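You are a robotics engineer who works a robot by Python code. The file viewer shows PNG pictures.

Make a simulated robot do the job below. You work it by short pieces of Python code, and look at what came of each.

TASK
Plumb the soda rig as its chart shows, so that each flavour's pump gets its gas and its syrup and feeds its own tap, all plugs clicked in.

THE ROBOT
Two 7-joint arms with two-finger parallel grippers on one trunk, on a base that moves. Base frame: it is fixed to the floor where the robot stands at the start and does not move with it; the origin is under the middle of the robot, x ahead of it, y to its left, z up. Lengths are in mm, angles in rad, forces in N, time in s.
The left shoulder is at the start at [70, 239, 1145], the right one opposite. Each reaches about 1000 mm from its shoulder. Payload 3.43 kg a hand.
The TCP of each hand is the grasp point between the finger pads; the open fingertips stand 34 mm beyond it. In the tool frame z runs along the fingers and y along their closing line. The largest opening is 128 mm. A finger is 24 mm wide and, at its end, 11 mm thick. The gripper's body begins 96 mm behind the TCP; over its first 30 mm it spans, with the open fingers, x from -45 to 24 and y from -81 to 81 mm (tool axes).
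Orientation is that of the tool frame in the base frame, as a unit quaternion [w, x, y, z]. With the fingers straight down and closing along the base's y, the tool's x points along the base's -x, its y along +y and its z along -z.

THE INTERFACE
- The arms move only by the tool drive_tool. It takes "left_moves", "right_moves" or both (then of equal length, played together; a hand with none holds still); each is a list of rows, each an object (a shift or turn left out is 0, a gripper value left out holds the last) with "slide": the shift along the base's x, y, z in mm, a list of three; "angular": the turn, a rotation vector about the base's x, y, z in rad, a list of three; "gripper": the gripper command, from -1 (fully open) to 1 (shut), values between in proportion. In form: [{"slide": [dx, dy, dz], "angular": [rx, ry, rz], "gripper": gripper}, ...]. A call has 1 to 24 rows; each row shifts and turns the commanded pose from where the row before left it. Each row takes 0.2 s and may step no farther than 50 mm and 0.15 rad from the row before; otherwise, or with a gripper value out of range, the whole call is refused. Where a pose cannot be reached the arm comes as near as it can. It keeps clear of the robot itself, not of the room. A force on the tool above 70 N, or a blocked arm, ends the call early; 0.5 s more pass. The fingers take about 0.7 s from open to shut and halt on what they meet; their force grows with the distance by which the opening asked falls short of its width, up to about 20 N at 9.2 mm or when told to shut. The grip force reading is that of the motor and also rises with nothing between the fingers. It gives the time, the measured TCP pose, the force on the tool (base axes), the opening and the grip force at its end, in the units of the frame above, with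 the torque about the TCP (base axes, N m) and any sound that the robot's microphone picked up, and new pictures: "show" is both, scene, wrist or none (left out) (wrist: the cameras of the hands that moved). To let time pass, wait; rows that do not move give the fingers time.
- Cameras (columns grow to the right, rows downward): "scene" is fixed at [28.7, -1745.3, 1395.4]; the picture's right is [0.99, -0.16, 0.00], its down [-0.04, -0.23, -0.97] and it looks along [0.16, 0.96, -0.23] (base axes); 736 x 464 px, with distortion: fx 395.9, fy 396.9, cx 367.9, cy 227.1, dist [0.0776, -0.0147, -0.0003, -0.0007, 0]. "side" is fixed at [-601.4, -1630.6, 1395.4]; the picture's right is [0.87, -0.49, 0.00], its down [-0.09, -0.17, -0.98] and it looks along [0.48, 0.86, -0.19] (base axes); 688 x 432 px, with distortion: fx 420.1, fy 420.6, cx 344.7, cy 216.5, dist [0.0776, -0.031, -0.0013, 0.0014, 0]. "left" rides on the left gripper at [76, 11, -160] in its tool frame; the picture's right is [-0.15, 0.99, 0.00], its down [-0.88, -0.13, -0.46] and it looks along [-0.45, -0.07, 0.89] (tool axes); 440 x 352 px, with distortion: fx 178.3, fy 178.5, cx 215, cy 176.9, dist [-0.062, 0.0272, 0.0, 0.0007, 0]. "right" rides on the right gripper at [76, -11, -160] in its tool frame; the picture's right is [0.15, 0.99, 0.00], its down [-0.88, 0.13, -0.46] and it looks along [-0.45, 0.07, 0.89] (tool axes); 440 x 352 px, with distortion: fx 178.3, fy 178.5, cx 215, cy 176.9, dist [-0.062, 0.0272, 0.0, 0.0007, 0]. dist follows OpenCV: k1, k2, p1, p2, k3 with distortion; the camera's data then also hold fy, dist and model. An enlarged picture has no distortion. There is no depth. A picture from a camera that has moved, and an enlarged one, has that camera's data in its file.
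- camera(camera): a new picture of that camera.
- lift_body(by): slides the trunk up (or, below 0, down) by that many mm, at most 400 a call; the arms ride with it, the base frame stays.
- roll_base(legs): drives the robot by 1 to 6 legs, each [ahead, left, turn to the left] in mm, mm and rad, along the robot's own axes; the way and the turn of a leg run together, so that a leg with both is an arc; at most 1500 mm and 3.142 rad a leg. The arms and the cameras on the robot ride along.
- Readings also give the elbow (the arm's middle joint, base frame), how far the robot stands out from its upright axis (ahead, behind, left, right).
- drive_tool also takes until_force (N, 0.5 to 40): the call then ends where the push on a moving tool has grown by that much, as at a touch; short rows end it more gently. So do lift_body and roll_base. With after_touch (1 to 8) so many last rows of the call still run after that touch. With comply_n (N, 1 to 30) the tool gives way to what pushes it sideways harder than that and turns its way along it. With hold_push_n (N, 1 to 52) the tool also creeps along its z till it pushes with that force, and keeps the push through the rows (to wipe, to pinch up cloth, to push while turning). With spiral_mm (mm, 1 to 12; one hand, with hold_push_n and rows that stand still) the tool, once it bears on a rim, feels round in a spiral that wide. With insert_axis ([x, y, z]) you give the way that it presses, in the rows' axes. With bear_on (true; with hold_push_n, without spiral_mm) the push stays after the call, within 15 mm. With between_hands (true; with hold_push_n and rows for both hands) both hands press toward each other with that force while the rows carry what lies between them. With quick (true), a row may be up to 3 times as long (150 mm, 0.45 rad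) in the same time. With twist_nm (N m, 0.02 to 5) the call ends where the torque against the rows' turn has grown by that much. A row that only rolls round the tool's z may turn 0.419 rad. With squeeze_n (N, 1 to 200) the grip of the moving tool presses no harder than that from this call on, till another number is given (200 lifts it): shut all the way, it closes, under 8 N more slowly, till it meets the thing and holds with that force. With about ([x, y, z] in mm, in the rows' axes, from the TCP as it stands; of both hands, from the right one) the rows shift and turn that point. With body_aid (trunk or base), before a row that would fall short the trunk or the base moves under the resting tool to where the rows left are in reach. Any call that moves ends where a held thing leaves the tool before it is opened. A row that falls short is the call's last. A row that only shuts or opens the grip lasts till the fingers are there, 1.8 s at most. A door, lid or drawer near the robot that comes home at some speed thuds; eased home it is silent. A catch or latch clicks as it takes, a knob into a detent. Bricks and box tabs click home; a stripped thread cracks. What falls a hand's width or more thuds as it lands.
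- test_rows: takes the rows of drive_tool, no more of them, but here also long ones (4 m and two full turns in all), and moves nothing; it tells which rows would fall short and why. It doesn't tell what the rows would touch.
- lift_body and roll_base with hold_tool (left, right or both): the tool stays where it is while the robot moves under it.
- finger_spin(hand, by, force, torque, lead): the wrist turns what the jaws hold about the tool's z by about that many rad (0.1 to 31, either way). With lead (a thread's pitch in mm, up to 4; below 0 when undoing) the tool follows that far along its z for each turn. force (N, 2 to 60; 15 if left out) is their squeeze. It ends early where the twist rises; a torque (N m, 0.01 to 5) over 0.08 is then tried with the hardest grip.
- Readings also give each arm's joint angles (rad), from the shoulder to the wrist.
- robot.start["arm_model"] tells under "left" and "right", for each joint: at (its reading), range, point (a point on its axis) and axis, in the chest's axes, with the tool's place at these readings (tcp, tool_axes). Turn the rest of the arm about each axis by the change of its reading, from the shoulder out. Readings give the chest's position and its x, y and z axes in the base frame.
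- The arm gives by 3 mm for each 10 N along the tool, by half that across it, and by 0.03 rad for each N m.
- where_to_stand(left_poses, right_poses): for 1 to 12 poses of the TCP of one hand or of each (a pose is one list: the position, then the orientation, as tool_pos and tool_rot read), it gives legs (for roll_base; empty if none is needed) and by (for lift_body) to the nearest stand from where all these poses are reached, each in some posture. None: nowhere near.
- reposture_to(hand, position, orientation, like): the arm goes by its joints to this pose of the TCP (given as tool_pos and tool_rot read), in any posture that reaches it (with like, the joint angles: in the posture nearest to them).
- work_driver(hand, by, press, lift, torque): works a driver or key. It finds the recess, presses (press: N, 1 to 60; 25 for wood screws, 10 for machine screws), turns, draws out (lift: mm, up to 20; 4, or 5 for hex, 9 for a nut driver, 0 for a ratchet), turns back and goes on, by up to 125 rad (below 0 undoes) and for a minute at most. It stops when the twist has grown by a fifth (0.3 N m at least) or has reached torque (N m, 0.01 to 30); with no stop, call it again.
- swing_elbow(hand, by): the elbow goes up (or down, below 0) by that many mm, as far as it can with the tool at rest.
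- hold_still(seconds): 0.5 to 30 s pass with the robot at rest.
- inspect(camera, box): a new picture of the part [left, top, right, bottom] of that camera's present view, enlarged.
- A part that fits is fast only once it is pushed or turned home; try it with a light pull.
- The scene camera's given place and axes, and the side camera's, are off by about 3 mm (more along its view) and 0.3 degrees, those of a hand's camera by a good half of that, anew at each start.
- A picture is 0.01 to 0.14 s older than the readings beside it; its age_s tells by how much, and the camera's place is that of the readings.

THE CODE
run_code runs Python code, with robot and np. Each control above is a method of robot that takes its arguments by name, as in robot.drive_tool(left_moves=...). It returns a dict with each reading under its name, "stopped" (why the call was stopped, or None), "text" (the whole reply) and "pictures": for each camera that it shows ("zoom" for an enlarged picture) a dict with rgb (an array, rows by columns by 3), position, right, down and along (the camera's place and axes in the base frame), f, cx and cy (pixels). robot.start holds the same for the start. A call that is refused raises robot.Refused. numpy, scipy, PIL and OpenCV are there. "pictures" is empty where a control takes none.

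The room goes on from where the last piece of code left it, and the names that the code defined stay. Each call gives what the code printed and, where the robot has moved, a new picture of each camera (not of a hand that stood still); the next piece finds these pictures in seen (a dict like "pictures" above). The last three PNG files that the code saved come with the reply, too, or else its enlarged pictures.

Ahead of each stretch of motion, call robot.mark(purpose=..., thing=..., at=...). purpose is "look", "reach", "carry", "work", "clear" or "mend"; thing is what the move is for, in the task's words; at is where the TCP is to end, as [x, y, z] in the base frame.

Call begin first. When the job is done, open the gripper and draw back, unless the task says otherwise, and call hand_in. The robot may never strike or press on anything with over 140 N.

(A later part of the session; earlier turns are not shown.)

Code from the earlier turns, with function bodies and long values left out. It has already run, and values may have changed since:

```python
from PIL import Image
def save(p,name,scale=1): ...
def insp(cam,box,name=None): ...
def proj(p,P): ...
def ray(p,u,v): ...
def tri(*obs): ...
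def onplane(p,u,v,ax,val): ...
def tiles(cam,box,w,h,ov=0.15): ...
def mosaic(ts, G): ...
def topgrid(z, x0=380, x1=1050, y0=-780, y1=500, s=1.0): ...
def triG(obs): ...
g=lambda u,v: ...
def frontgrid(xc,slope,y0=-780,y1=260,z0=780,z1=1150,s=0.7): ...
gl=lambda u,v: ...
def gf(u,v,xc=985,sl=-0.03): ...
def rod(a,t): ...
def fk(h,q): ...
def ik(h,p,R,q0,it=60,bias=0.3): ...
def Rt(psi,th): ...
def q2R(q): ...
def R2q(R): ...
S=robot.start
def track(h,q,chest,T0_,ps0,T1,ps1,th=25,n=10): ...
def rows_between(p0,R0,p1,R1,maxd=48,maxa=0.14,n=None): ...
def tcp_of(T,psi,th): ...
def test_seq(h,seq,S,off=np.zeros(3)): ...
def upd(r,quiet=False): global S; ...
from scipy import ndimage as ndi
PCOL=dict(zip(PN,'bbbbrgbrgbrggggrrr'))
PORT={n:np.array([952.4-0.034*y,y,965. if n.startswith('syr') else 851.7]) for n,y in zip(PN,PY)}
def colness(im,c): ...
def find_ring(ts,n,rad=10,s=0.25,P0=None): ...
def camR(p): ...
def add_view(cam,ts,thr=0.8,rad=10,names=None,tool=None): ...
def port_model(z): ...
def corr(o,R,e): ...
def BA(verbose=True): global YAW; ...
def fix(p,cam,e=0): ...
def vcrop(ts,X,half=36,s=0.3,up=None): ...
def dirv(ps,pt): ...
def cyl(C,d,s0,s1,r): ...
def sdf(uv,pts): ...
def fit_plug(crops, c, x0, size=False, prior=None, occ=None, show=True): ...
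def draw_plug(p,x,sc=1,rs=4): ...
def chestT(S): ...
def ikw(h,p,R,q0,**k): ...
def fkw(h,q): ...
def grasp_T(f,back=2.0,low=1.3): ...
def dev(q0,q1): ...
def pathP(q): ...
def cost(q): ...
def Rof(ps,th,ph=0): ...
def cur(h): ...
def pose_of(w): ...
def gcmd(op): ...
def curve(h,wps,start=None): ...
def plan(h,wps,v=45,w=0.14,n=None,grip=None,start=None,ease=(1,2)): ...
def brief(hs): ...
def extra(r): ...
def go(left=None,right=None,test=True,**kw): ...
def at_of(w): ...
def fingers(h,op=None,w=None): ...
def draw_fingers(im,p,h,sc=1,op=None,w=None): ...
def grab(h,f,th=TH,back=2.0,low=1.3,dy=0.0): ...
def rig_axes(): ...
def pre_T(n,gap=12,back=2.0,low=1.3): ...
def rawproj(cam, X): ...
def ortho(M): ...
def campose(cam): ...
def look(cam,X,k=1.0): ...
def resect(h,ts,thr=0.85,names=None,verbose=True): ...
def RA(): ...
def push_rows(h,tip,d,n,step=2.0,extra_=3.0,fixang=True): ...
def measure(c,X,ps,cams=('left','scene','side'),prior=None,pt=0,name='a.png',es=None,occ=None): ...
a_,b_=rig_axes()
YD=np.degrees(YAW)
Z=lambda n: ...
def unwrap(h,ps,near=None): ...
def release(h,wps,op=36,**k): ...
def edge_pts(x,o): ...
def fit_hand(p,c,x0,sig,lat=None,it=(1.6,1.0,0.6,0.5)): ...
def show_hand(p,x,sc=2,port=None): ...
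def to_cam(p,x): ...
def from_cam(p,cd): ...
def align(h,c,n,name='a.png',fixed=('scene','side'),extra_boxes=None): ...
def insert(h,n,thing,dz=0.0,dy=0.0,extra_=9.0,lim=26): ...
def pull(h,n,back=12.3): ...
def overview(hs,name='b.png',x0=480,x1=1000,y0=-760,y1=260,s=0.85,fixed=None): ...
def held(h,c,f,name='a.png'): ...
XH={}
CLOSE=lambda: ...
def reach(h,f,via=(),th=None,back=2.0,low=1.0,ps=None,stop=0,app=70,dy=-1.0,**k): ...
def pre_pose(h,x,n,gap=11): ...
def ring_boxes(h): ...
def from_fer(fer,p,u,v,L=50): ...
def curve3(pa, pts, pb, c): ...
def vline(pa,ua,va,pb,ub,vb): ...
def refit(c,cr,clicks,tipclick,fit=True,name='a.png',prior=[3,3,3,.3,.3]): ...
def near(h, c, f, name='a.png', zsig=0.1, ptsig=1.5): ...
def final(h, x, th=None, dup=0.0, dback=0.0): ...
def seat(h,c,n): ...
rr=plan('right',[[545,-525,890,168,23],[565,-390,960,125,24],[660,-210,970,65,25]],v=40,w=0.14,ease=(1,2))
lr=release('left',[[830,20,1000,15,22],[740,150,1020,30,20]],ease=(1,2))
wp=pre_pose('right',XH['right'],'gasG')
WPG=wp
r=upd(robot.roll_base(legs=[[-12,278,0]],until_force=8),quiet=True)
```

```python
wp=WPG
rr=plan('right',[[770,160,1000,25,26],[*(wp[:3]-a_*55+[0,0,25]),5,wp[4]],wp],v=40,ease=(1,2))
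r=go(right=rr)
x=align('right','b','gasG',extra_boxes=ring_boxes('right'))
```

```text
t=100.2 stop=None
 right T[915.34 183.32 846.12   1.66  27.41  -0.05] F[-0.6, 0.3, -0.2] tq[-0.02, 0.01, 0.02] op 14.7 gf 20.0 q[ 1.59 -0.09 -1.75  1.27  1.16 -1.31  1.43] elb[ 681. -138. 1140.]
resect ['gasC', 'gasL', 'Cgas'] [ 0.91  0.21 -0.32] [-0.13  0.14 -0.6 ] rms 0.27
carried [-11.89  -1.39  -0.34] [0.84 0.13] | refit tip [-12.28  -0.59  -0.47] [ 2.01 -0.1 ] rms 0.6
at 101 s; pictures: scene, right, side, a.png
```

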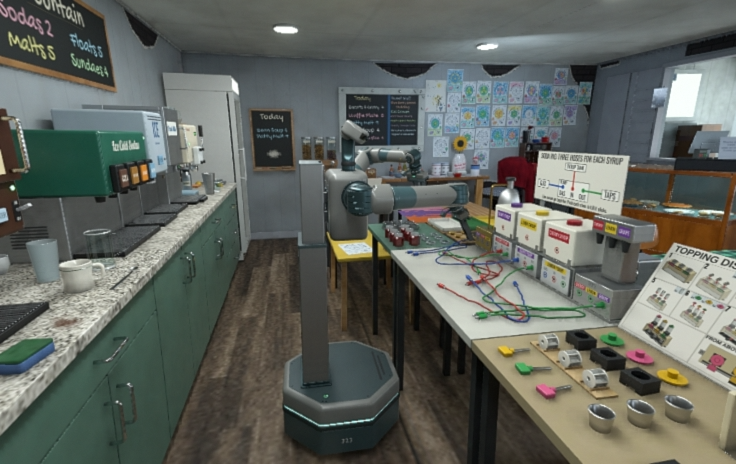

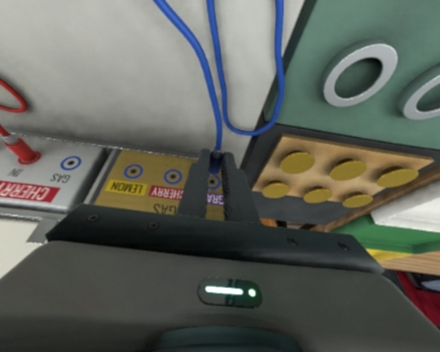

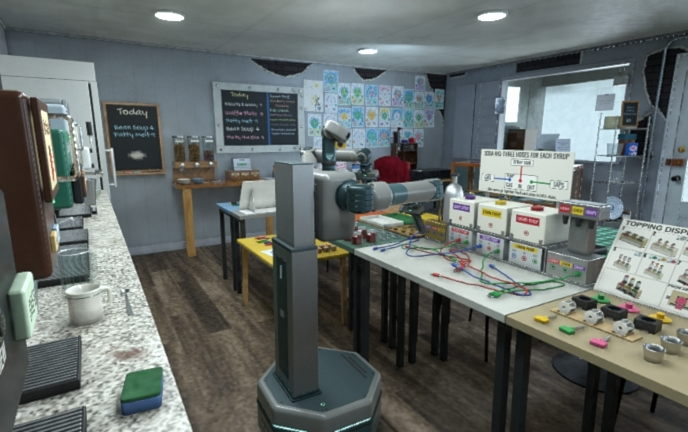

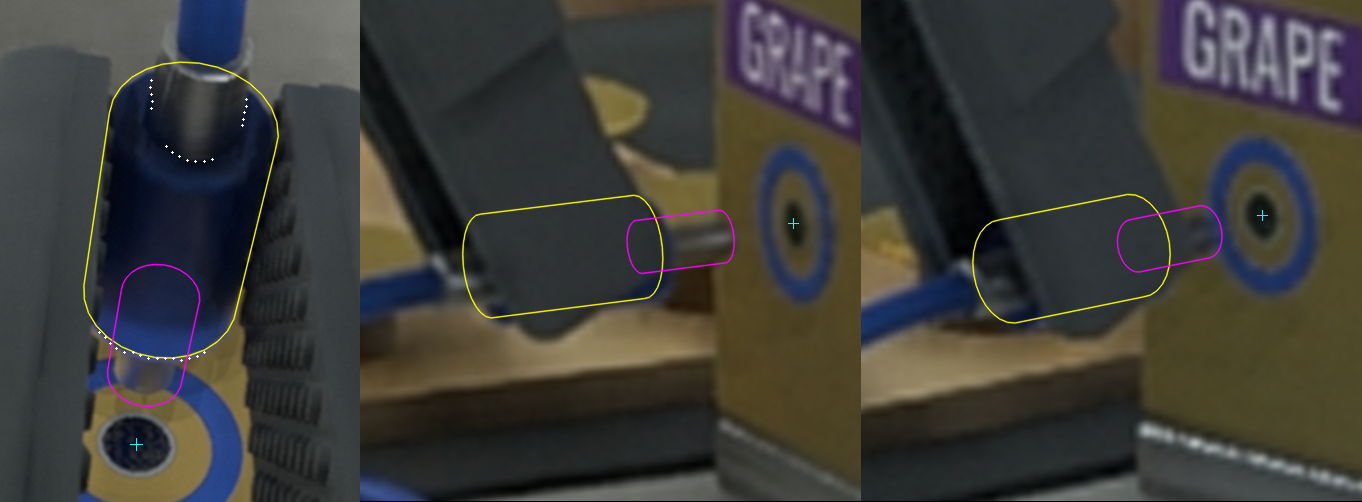

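```python
align.tip=align.tip+a_*0.9
insert('right','gasG','blue plug into the GRAPE gas port',dz=-0.9)
save(seat('right','b','gasG'),'a.png')
save(insp('side',[375,225,555,305]),'c.png',1.8)
```

```text
['heard: snap']
t=103.4 stop=None
 right T[940.83 185.15 848.     1.46  26.24  -0.22] F[-18.9, -6.6, 0.4] tq[-0.18, 0.54, -0.15] op 14.7 gf 19.8 q[ 1.57 -0.13 -1.73  1.12  1.19 -1.29  1.31] elb[ 678. -124. 1133.]
moved [25.53  1.07  1.89] need 25.4
t=104.3 stop=None
 right T[941.79 185.23 847.19   1.22  27.29  -0.18] F[2.2, -2.1, -1.5] tq[-0.05, 0.06, -0.05] op 14.7 gf 20.2 q[ 1.57 -0.12 -1.73  1.16  1.16 -1.3   1.35] elb[ 681. -131. 1134.]
pull 2.1 N, moved [ 0.96  0.05 -0.82]
gasG front face rel [-0.51  0.19  0.01] [1.41 0.1 ]
at 104 s; pictures: scene, right, side, a.png, c.png
```

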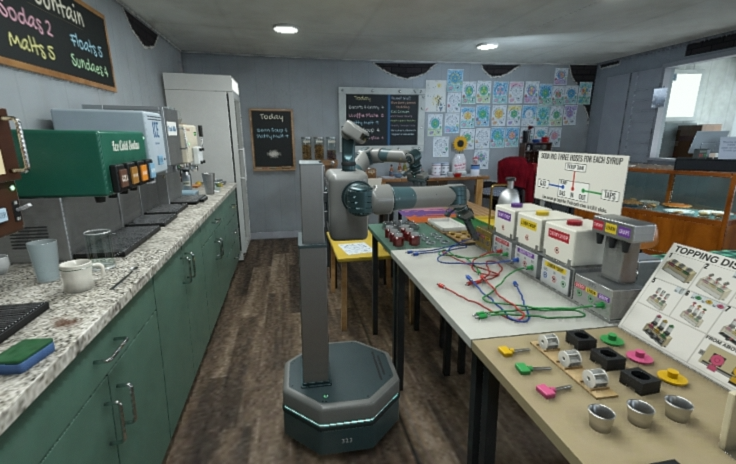

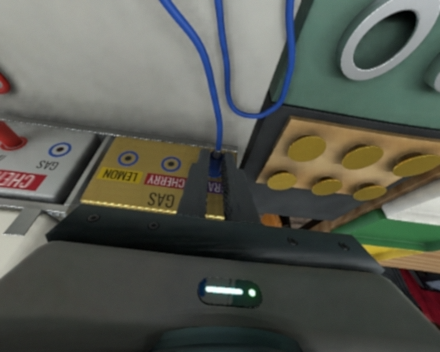

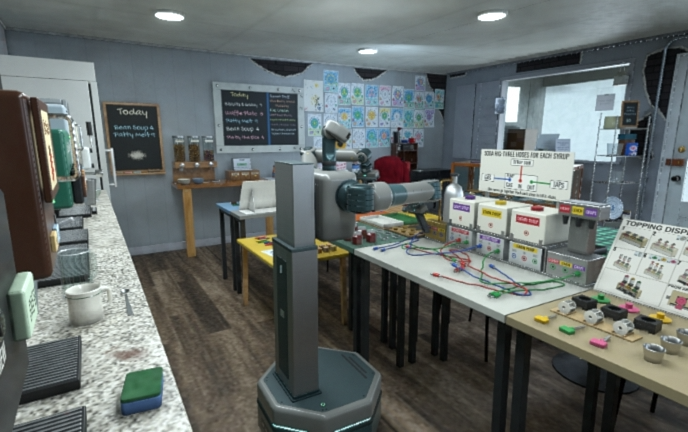

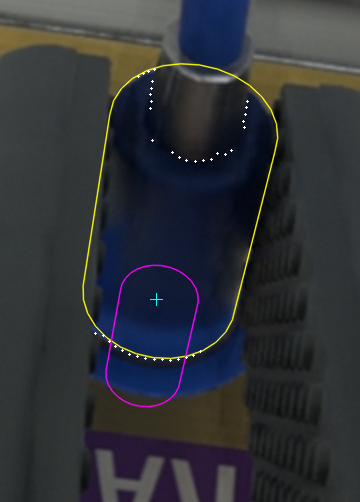

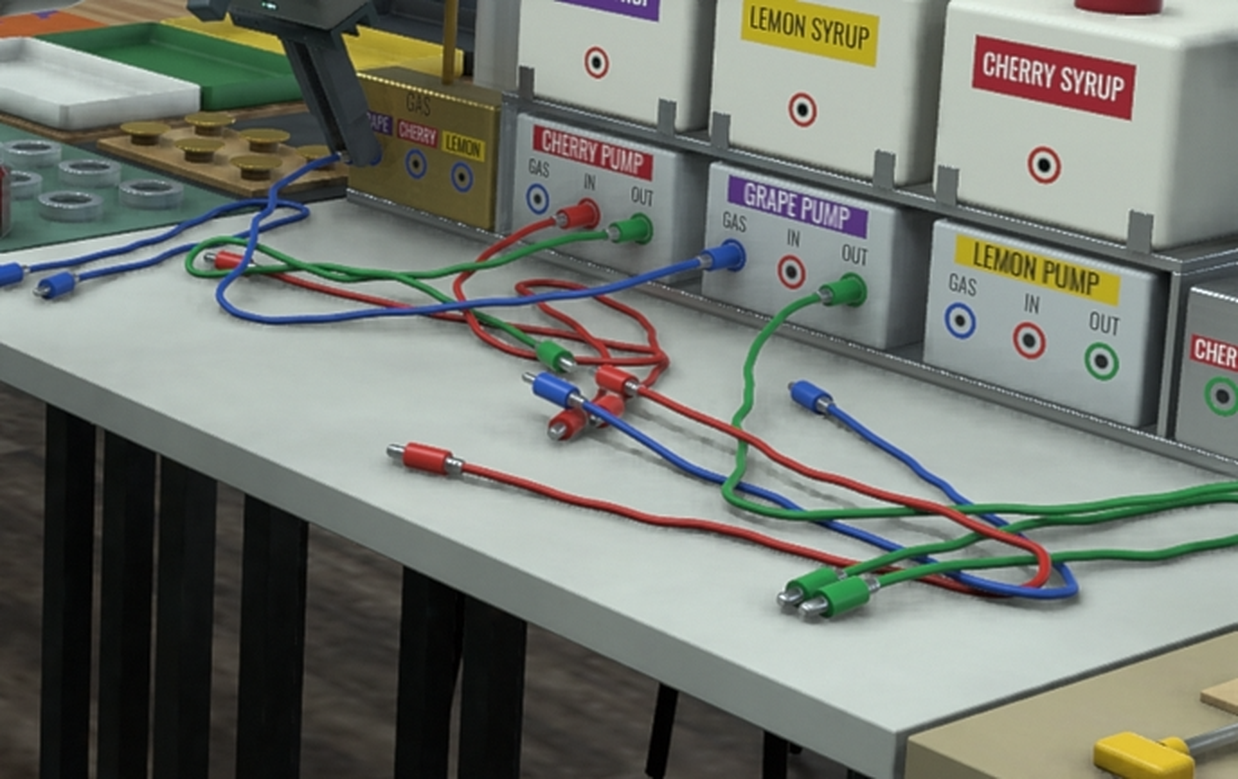

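```python
pull('right','gasG',2.3)
X=np.array([730,-280,818.])
cr=[vcrop([fix(look(cam,X),cam)],X,half=85,s=0.25,up=[0,0,1]) for cam in ('scene','side')]
save(np.hstack([p['rgb'][120:560] for p in cr]),'a.png')
```

```text
t=104.8 stop=None
 right T[941.67 185.18 847.08   1.29  28.02   0.03] F[11.2, 0.3, -2.1] tq[-0.04, -0.18, 0.02] op 14.7 gf 20.0 q[ 1.57 -0.11 -1.73  1.18  1.15 -1.29  1.37] elb[ 683. -132. 1138.]
pull 11.2 N, moved [-0.12 -0.04 -0.1 ]
HOLDS ['tapG', 'Gout', 'Ggas', 'Cout', 'Cin', 'gasG']
at 105 s; pictures: scene, side, a.png
```

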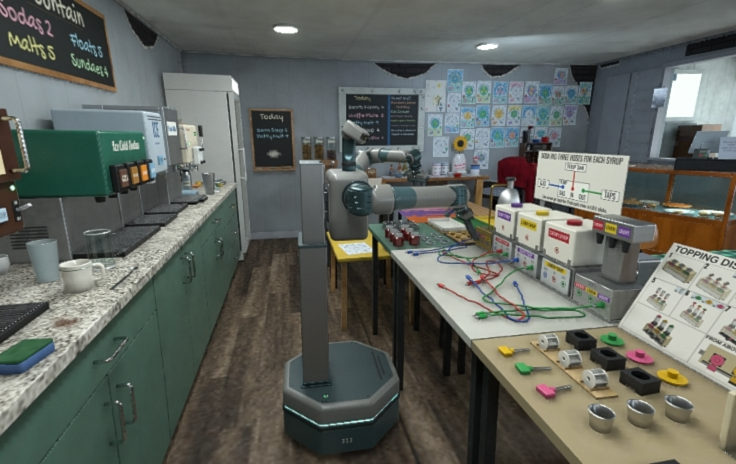

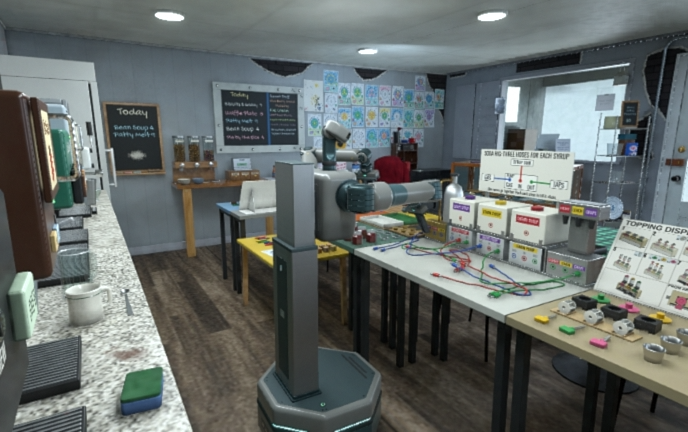

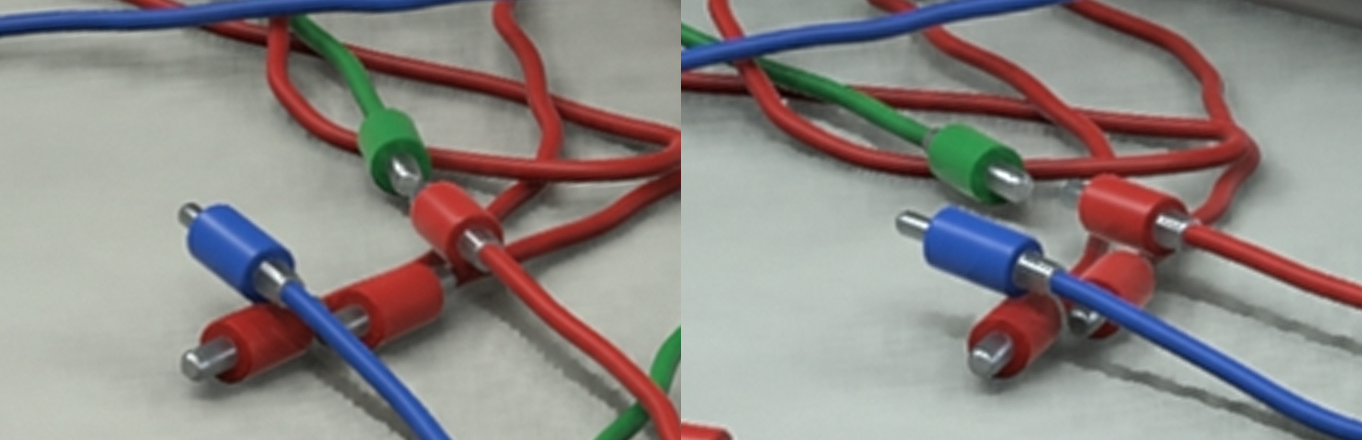

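```python
def two(cr,fer,tip):
    F,e1=tri(*[(p,u,v) for p,(u,v) in zip(cr,fer)]);Tt,e2=tri(*[(p,u,v) for p,(u,v) in zip(cr,tip)]);L=np.linalg.norm(Tt-F);d=(Tt-F)/L
    x=np.r_[(F+Tt)/2-2*d,np.degrees(np.arctan2(d[1],d[0])),np.degrees(np.arcsin(d[2]))];print(x,'len',round(L,1),e1,e2);return x
fr=two(cr,[(486,376),(506,354)],[(411,307),(383,308)])
fB2b=two(cr,[(287,412),(372,400)],[(185,333),(219,341)])
fG1b=two(cr,[(372,228),(245,256)],[(408,302),(340,307)])
w=cur('right');R=Rof(*w[3:6]);up=w.copy();up[:3]+=-R[:,2]*80-a_*15
rr=[dict(slide=[0,0,0],gripper=gcmd(32)),dict(slide=[0,0,0])]+reach('right',fr,via=[up,[820,20,1000,25,25],[740,-230,1000,65,25]],stop=45,app=60,th=25)
print(len(rr))
robot.mark(purpose='reach',thing='red hose plug',at=reach.at)
r=go(right=rr)
fr2=measure('r',fr[:3],fr[3],cams=('right',),pt=fr[4],prior=[0,0,30,0,3])
X=fr[:3]
cr=measure.cr+[vcrop([fix(look(cam,X),cam)],X,half=42,s=0.25,up=[0,0,1]) for cam in ('scene','side')]
save(np.hstack([draw_plug(p,fr2) for p in cr]),'a.png',1.3)
```

```text
[ 753.53 -295.21  818.15   87.89    3.4 ] len 45.4 [0.34, 0.34] [0.42, 0.42]
[ 689.64 -307.52  824.09   96.04    6.55] len 48.8 [0.19, 0.19] [0.17, 0.17]
[ 775.32 -214.77  811.2  -105.71   -1.66] len 52.1 [1.13, 1.13] [0.08, 0.08]
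20
t=111.2 stop=None
 right T[ 749.63 -317.06  859.38   87.61   24.59   -0.06] F[-0.7, 0.1, 0.4] tq[0.0, 0.01, 0.0] op 31.5 gf 0.1 q[ 1.46  1.19 -1.51  1.81  1.87 -1.28 -0.97] elb[ 448. -592. 1117.]
fit [ 755.95 -296.34  818.15   83.45   -3.2 ] 0.49
at 111 s; pictures: scene, right, side, a.png
```

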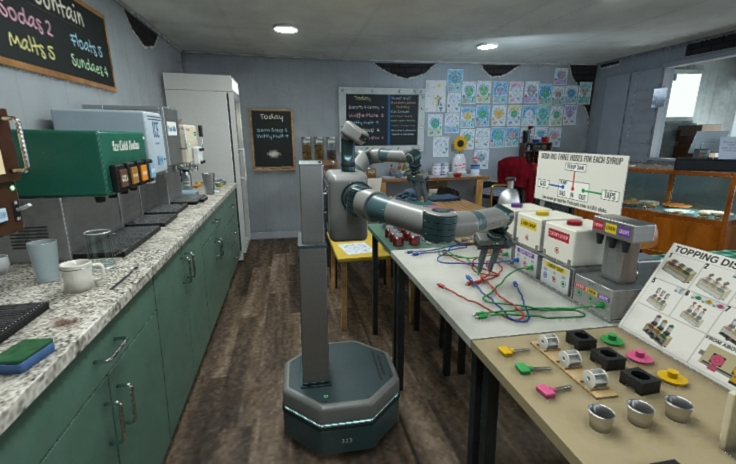

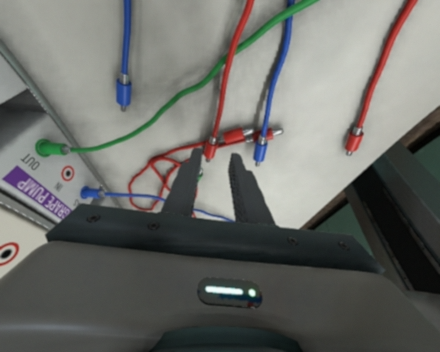

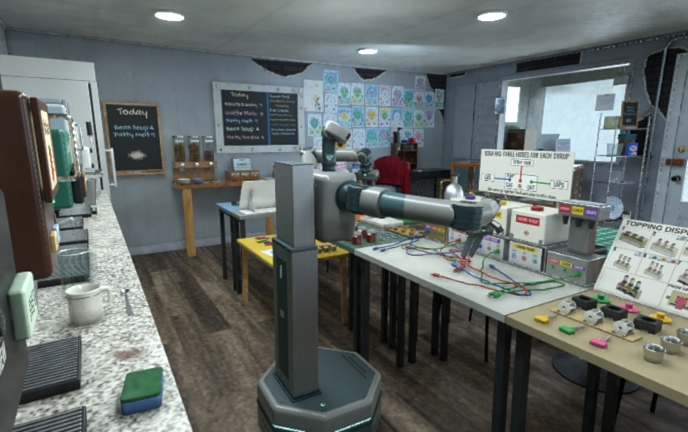

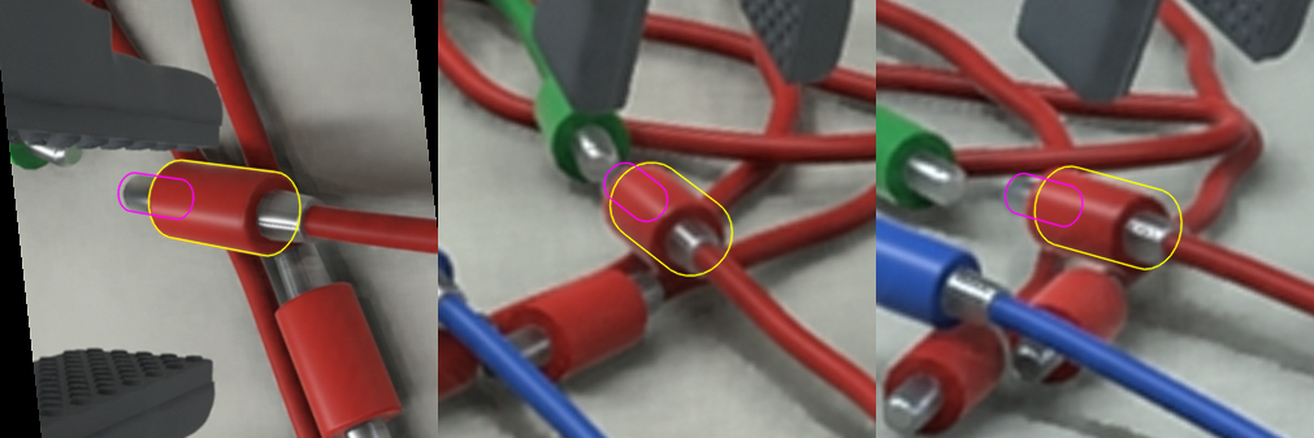

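```python
cr=[vcrop([fix(look(cam,X),cam)],X,half=30,s=0.12,up=[0,0,1] if cam!='right' else [1,0,0]) for cam in ('right','scene','side')]
save(np.hstack([p['rgb'] for p in cr]),'a.png')
```

```text
at 111 s; pictures: a.png
```

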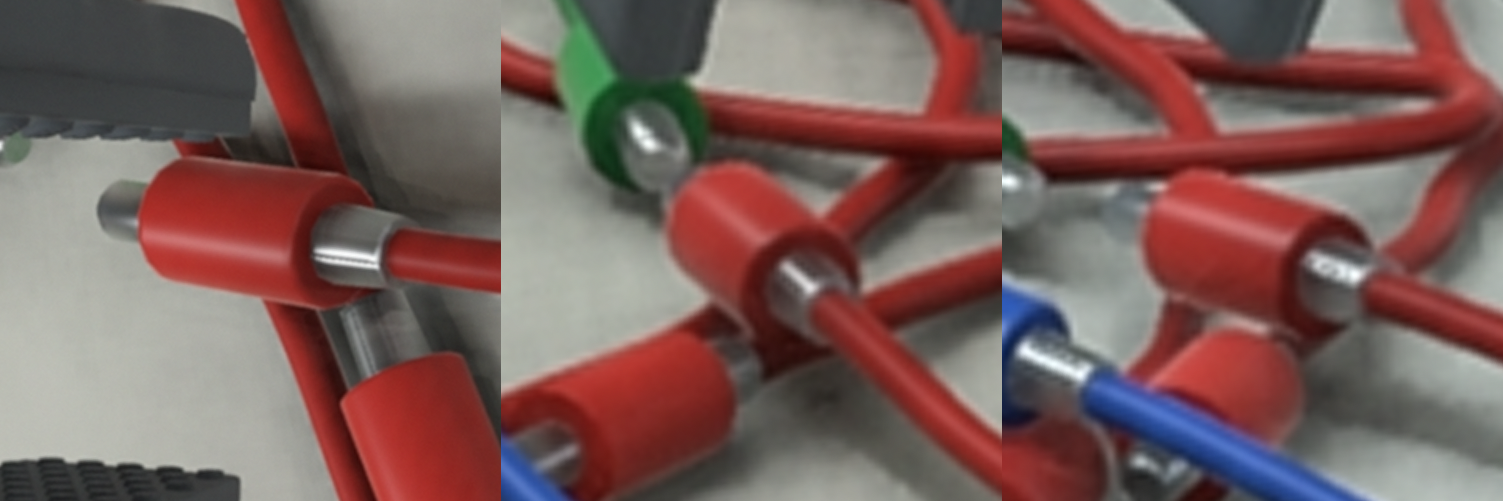

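```python
def ends(cr,rear,front):
    F,e1=tri(*[(p,u,v) for p,(u,v) in zip(cr,rear)]);Tt,e2=tri(*[(p,u,v) for p,(u,v) in zip(cr,front)]);L=np.linalg.norm(Tt-F);d=(Tt-F)/L
    x=np.r_[(F+Tt)/2,np.degrees(np.arctan2(d[1],d[0])),np.degrees(np.arcsin(d[2]))];print(x,'len',round(L,1),e1,e2);return x
x=ends(cr,[(335,243),(299,282),(323,275)],[(182,222),(222,217),(183,232)])
x2,e=fit_plug(cr,'r',x,size=True,prior=[10,10,10,3,3]);print(x2,e)
save(np.hstack([draw_plug(p,x) for p in cr]),'a.png')
```

```text
[ 755.4  -294.38  817.17   84.28   -1.44] len 26.1 [0.59, 0.38, 0.34] [0.79, 0.6, 0.48]
[ 756.86 -290.11  811.31   58.48   34.77   10.17   24.62] 0.8577430772484071
at 111 s; pictures: a.png
```

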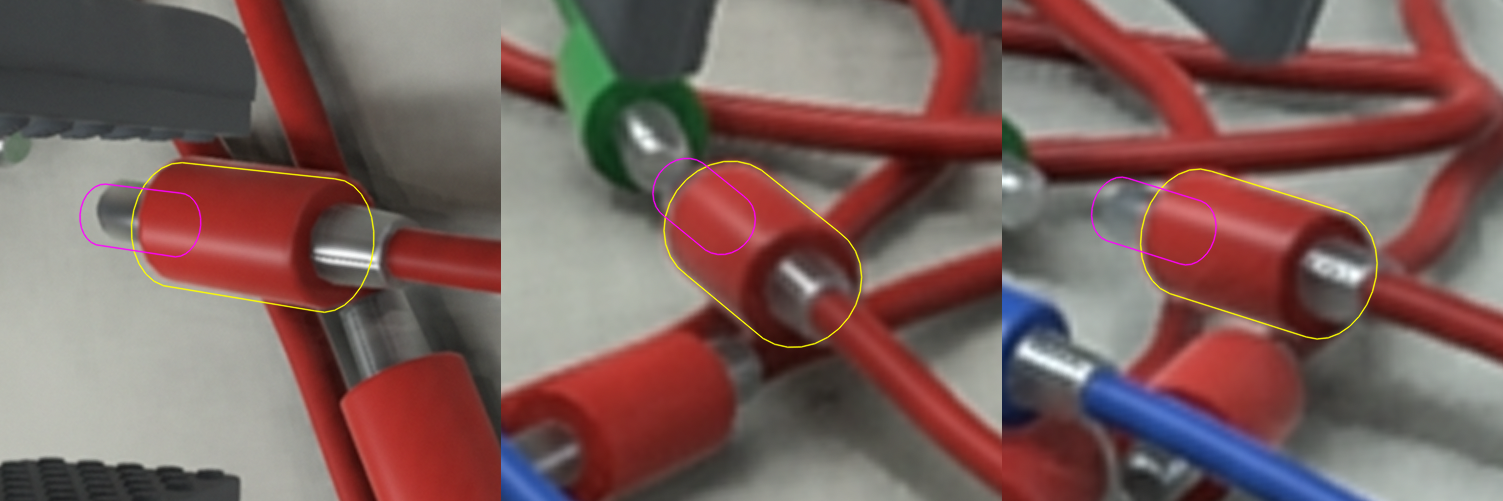

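```python
z=fix(look('right',x[:3]),'right');near.z=z
for zz in (816.5,815.5):
    x3=fit_hand(z,'r',np.r_[x[:2],zz,x[3],-5],[10,10,0.1,5,20]);print(x3,fit_hand.rms,'rear',x3[:3]-13*dirv(*x3[3:5]))
save(np.hstack([draw_plug(p,x3) for p in cr]),'a.png')
```

```text
[ 755.63 -295.07  816.5    83.63   -3.67] 0.5072071022611457 rear [ 754.19 -307.96  817.33]
[ 755.57 -294.06  815.5    83.67   -3.29] 0.6196340056640669 rear [ 754.14 -306.96  816.25]
at 111 s; pictures: a.png
```

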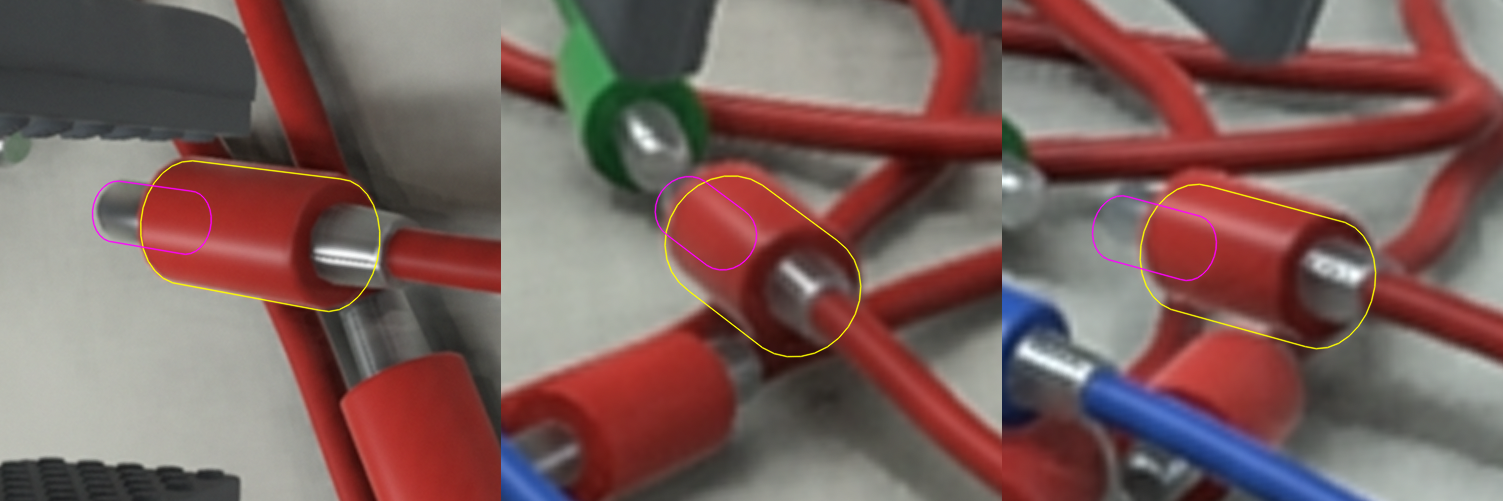

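```python
x=fit_hand(z,'r',np.r_[x[:2],817.3,x[3],-3],[10,10,0.1,5,2]);print(x)
Rr=Rof(x[3],0)
for nm,uv,zz in [('barrel rear top',(398,365),816),('barrel front top',(440,500),816),('ferrule',(380,320),812),('hose b',(295,350),806),('hose far side',(300,110),806)]:
    P=onplane(cr[0],*uv,2,zz);print(nm,P,(Rr.T@(P-x[:3]))*[-1,1,-1])
```

```text
[ 755.65 -295.86  817.3    83.96   -3.97]
barrel rear top [ 740.48 -316.22  816.  ] [-21.84  12.94  -1.3 ]
barrel front top [ 725.6  -322.24  816.  ] [-29.4   27.11  -1.3 ]
ferrule [ 745.34 -310.3   812.  ] [-15.44   8.73  -5.3 ]
hose b [ 740.95 -291.63  806.  ] [  2.65  15.06 -11.3 ]
hose far side [ 771.01 -292.47  806.  ] [  4.99 -14.93 -11.3 ]
at 111 s; pictures: none, as the robot has not moved
```

```python
r=go(right=final('right',x,th=22,dup=0.3))
held('right','r',x,name='b.png')
cs=vcrop([fix(look('side',x[:3]),'side')],x[:3],half=37.6,s=0.15,up=[0,0,1])
save(np.hstack([np.array(Image.open('b.png')),np.pad(draw_plug(cs,XH['right']),((0,1),(0,0),(0,0)))]),'b.png')
```

```text
T aim [ 756.43 -299.92  817.38] corner z 812.9
['left_mean force: [0.35, -0.09, -0.06]', 'right_mean force: [-0.62, 0.24, 3.91]']
t=113.0 stop=None
 right T[ 754.46 -298.24  817.97   84.17   21.96    0.22] F[-1.2, 0.1, 3.3] tq[0.04, 0.06, 0.02] op 14.9 gf 19.9 q[ 1.4   1.14 -1.54  1.83  1.76 -1.2  -0.85] elb[ 466. -585. 1112.]
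held [ 753.36 -297.98  817.31   84.21   -5.71] [  0.23 -19.56 208.39] rms 0.76 vs T [ 0.15  1.12 -0.66]
at 113 s; pictures: scene, right, side, b.png
```

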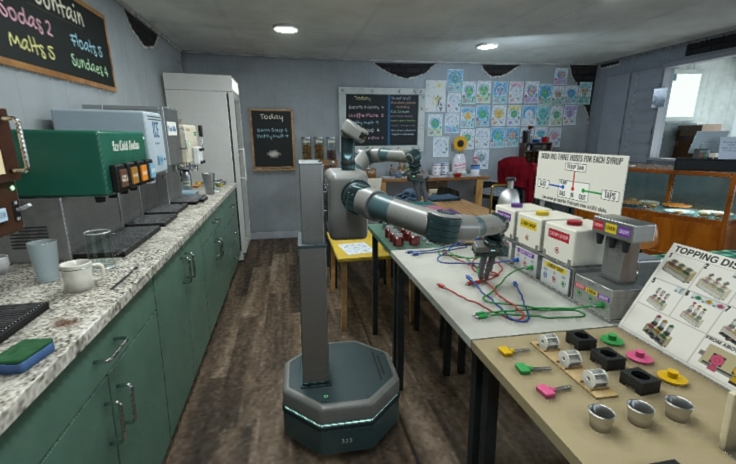

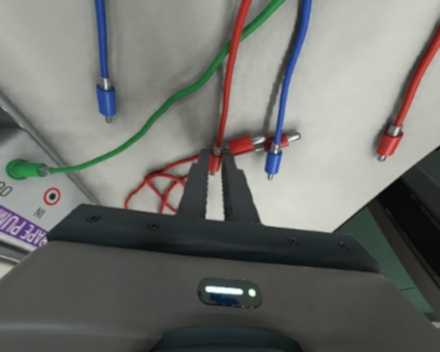

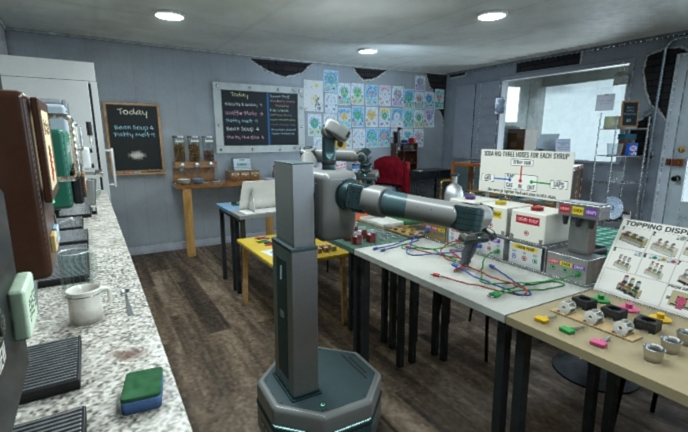

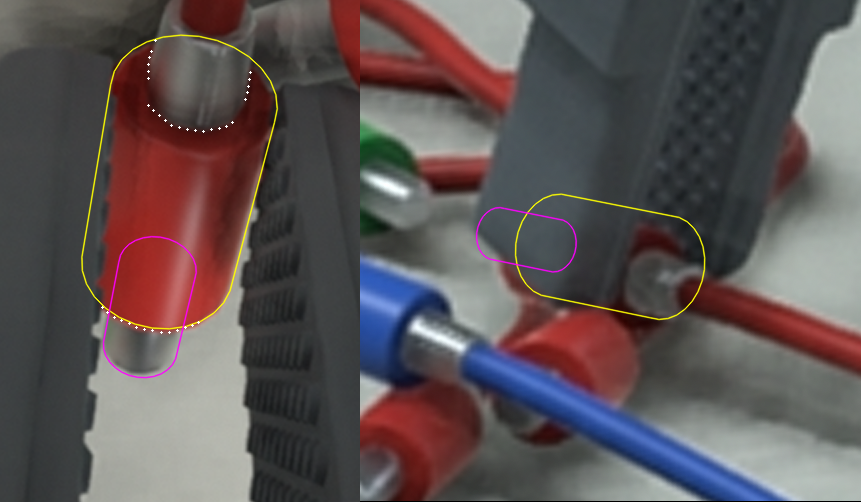

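```python
x[2]=815.5
held('right','r',x,name='b.png')
wp=pre_pose('right',XH['right'],'Lin');w0=cur('right');print(wp)
rr=plan('right',[[w0[0]+3,w0[1]-5,890,78,23],[830,-400,925,30,25],[*(wp[:3]-a_*50+[0,0,10]),5,wp[4]],wp],v=40,ease=(1,2))
robot.mark(purpose='carry',thing='red hose plug to the lemon pump IN',at=at_of(wp))
r=go(right=rr)
x=align('right','r','Lin',name='b.png',extra_boxes=ring_boxes('right'))
```

```text
held [ 753.37 -296.1   815.5    84.02   -4.97] [  0.23 -19.69 210.99] rms 0.83 vs T [ 2.02  1.3  -2.47]
[ 933.1  -434.76  851.82    1.7    26.93]
t=116.2 stop=None
 right T[ 932.11 -437.08  850.29    1.97   26.95   -0.35] F[0.8, 0.4, -0.4] tq[0.02, -0.01, 0.02] op 14.9 gf 20.2 q[ 1.46  1.06 -1.54  1.55  1.28 -1.09  0.52] elb[ 495. -568. 1119.]
resect ['Gin', 'Lout', 'tapC', 'tapL'] [ 0.47 -0.55 -0.52] [0.5  0.28 0.28] rms 0.11
carried [-11.65  -3.15  -1.41] [ 1.3  -0.08] | refit tip [-12.11  -2.89  -1.34] [ 1.65 -0.  ] rms 0.92
at 116 s; pictures: scene, right, side, b.png
```

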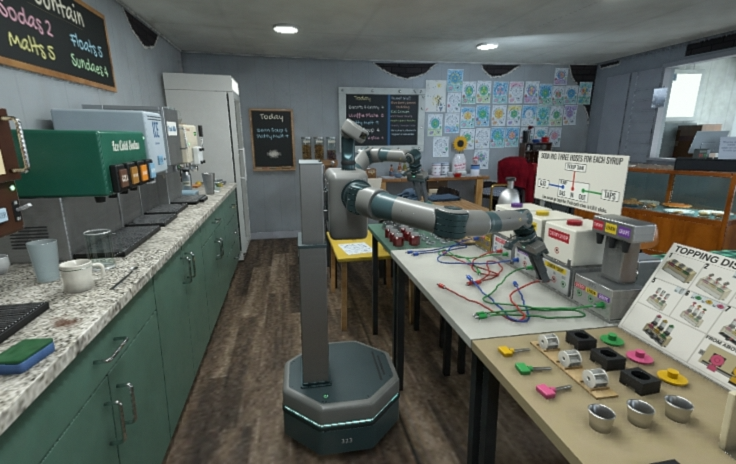

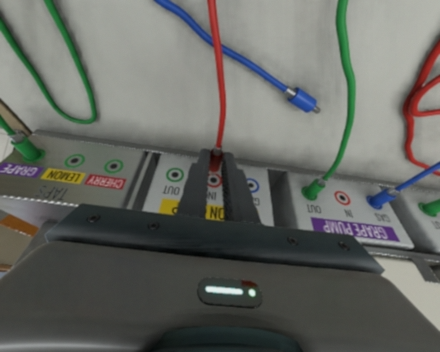

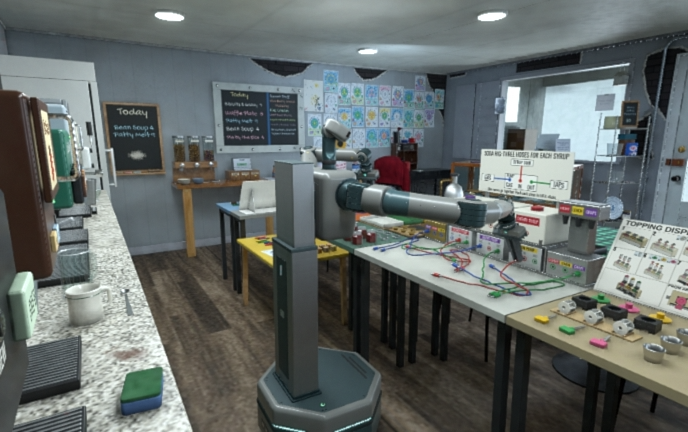

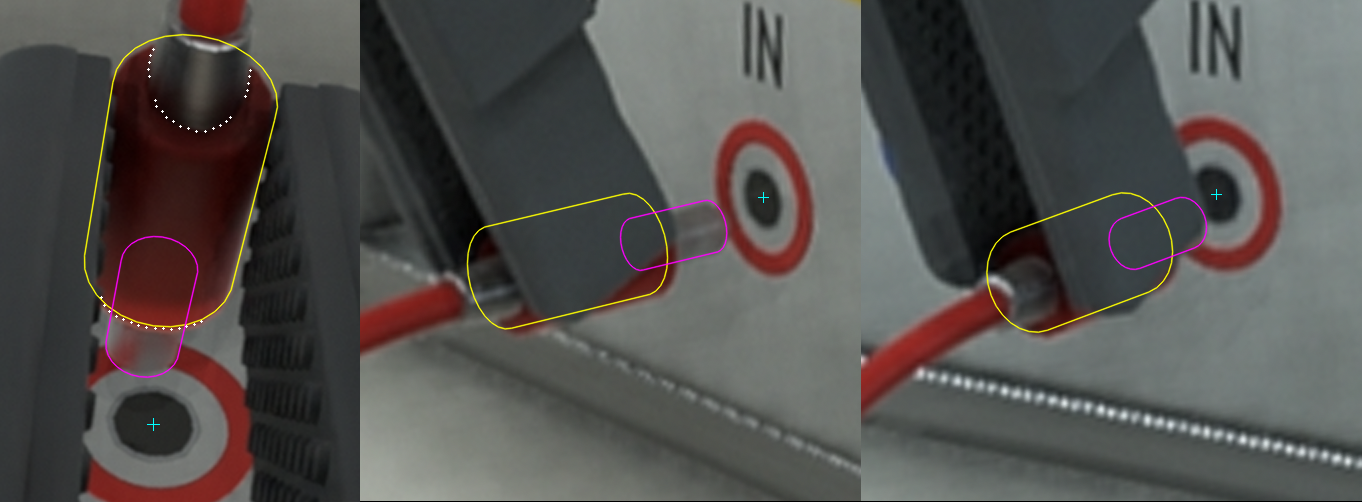

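```python
pull.__defaults__=(13.3,)
insert('right','Lin','red plug into the lemon pump IN port',dz=-0.1)
save(seat('right','r','Lin'),'a.png')
save(insp('side',[440,245,580,315]),'c.png',1.8)
save(insp('scene',[465,275,587,335]),'b.png',1.6)
```

```text
['heard: snap']
t=119.2 stop=None
 right T[ 961.6  -433.18  851.59    1.86   25.42   -0.42] F[-17.5, -0.6, 0.6] tq[-0.04, 0.56, -0.02] op 15.0 gf 19.8 q[ 1.5   0.98 -1.57  1.41  1.34 -1.1   0.46] elb[ 524. -549. 1122.]
moved [29.59  3.03  1.3 ] need 26.1
t=120.6 stop=None
 right T[ 960.38 -432.94  851.08    2.01   27.65   -0.49] F[9.7, -1.6, -1.0] tq[-0.04, -0.29, -0.06] op 15.0 gf 20.3 q[ 1.49  1.01 -1.57  1.47  1.3  -1.07  0.5 ] elb[ 516. -554. 1119.]
pull 9.6 N, moved [-1.21  0.27 -0.51]
HOLDS ['tapG', 'Gout', 'Ggas', 'Cout', 'Cin', 'gasG', 'Lin']
Lin front face rel [-2.17  0.14 -0.05] [ 1.09 -0.25]
at 121 s; pictures: scene, right, side, a.png, c.png, b.png
```

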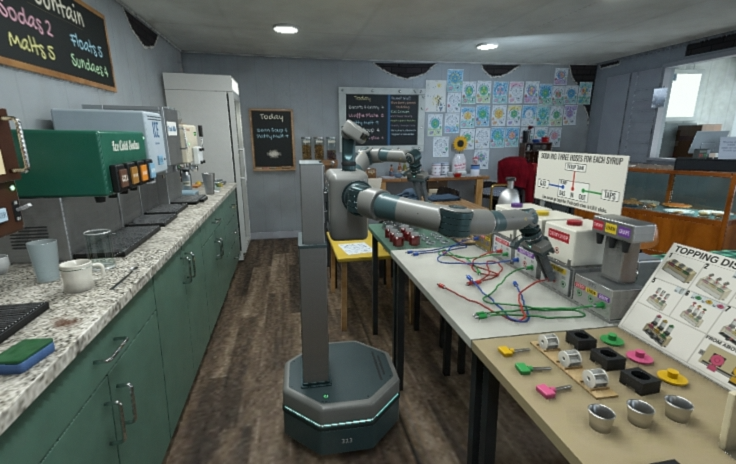

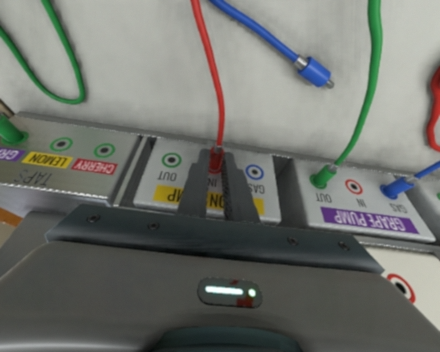

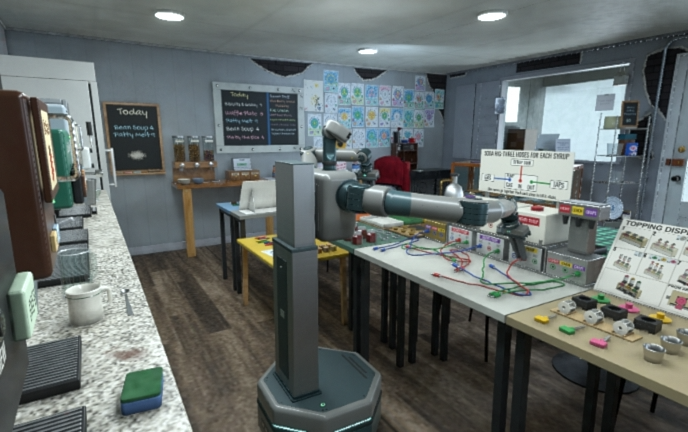

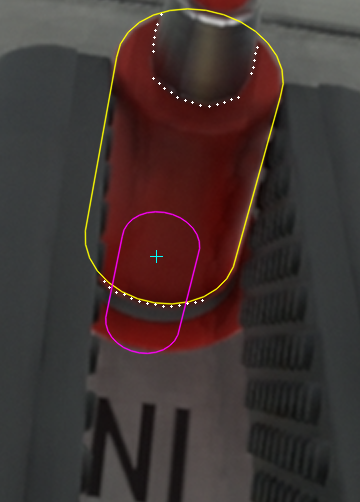

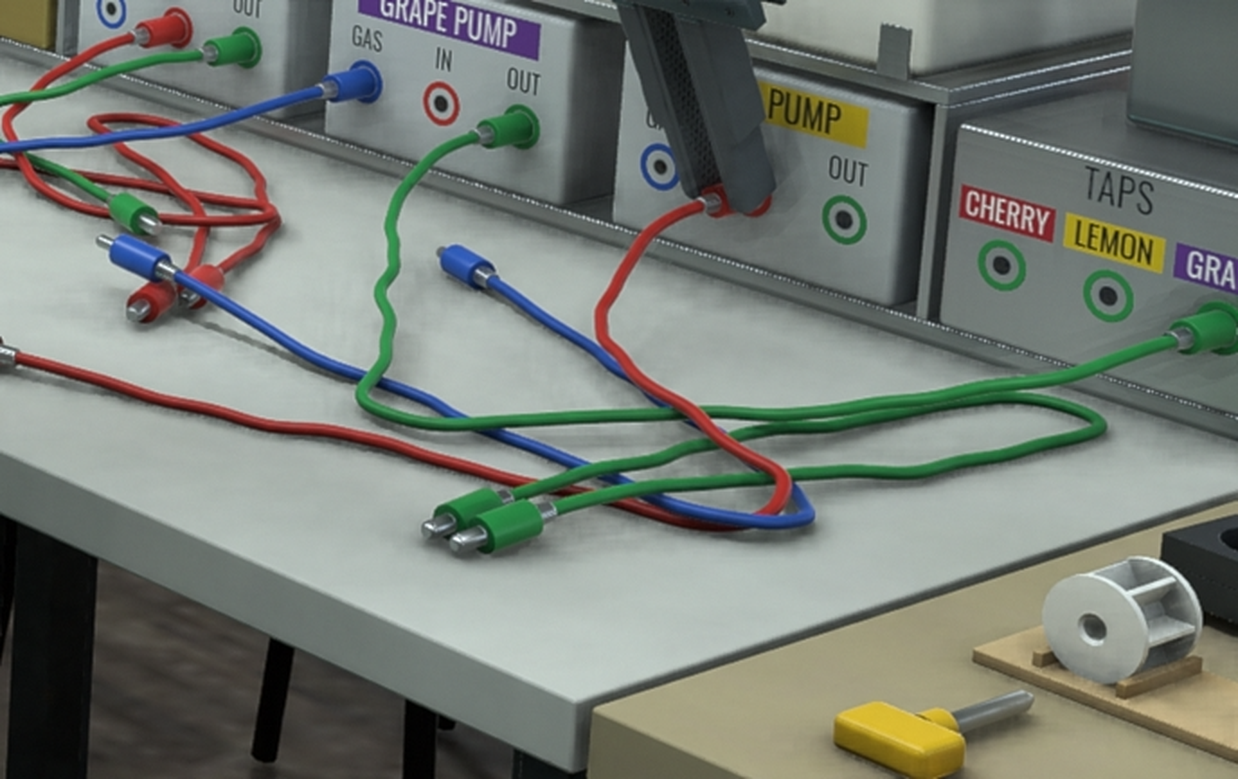

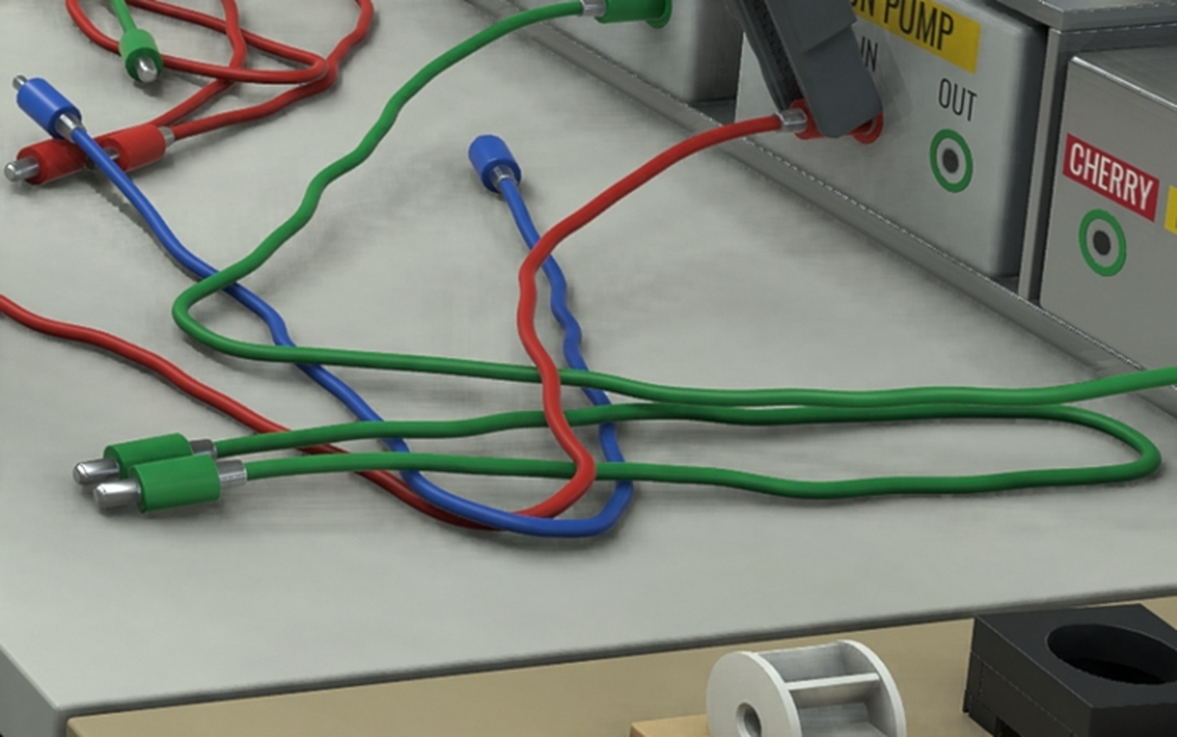

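```python
def depth_of(names,cams=('scene','side'),name='a.png'):
    ims=[]
    for n in names:
        C=PORT[n]-a_*13.5;cr=[vcrop([fix(look(cam,C),cam)],C-a_*3,half=27,s=0.2,up=[0,0,1]) for cam in cams];out=[]
        for p in cr:
            # where the barrel's colour ends along its upper and lower flanks' rear corners: use the ferrule's far end instead
            f=colness(p['rgb'],PCOL[n]);ss=np.arange(-46,-28,0.1);uv=proj(p,PORT[n]+ss[:,None]*a_)
            g=ndi.gaussian_filter1d(ndi.map_coordinates(ndi.gaussian_filter(f,2),[uv[:,1],uv[:,0]],order=1),3);out.append(round(ss[np.argmin(np.gradient(g))],1))
        print(n,'hose/ferrule edge at',out);ims.append(np.vstack([draw_plug(p,np.r_[PORT[n]-a_*13,YD,0]) for p in cr]))
    save(np.hstack(ims),name)
depth_of(['gasG','Cin','Cout','Ggas','Gout','Lin'])
```

```text
gasG hose/ferrule edge at [np.float64(-35.9), np.float64(-35.3)]
Cin hose/ferrule edge at [np.float64(-35.6), np.float64(-35.1)]
Cout hose/ferrule edge at [np.float64(-35.0), np.float64(-33.9)]
Ggas hose/ferrule edge at [np.float64(-34.5), np.float64(-33.2)]
Gout hose/ferrule edge at [np.float64(-34.5), np.float64(-33.0)]
Lin hose/ferrule edge at [np.float64(-36.2), np.float64(-35.5)]
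at 121 s; pictures: a.png
```

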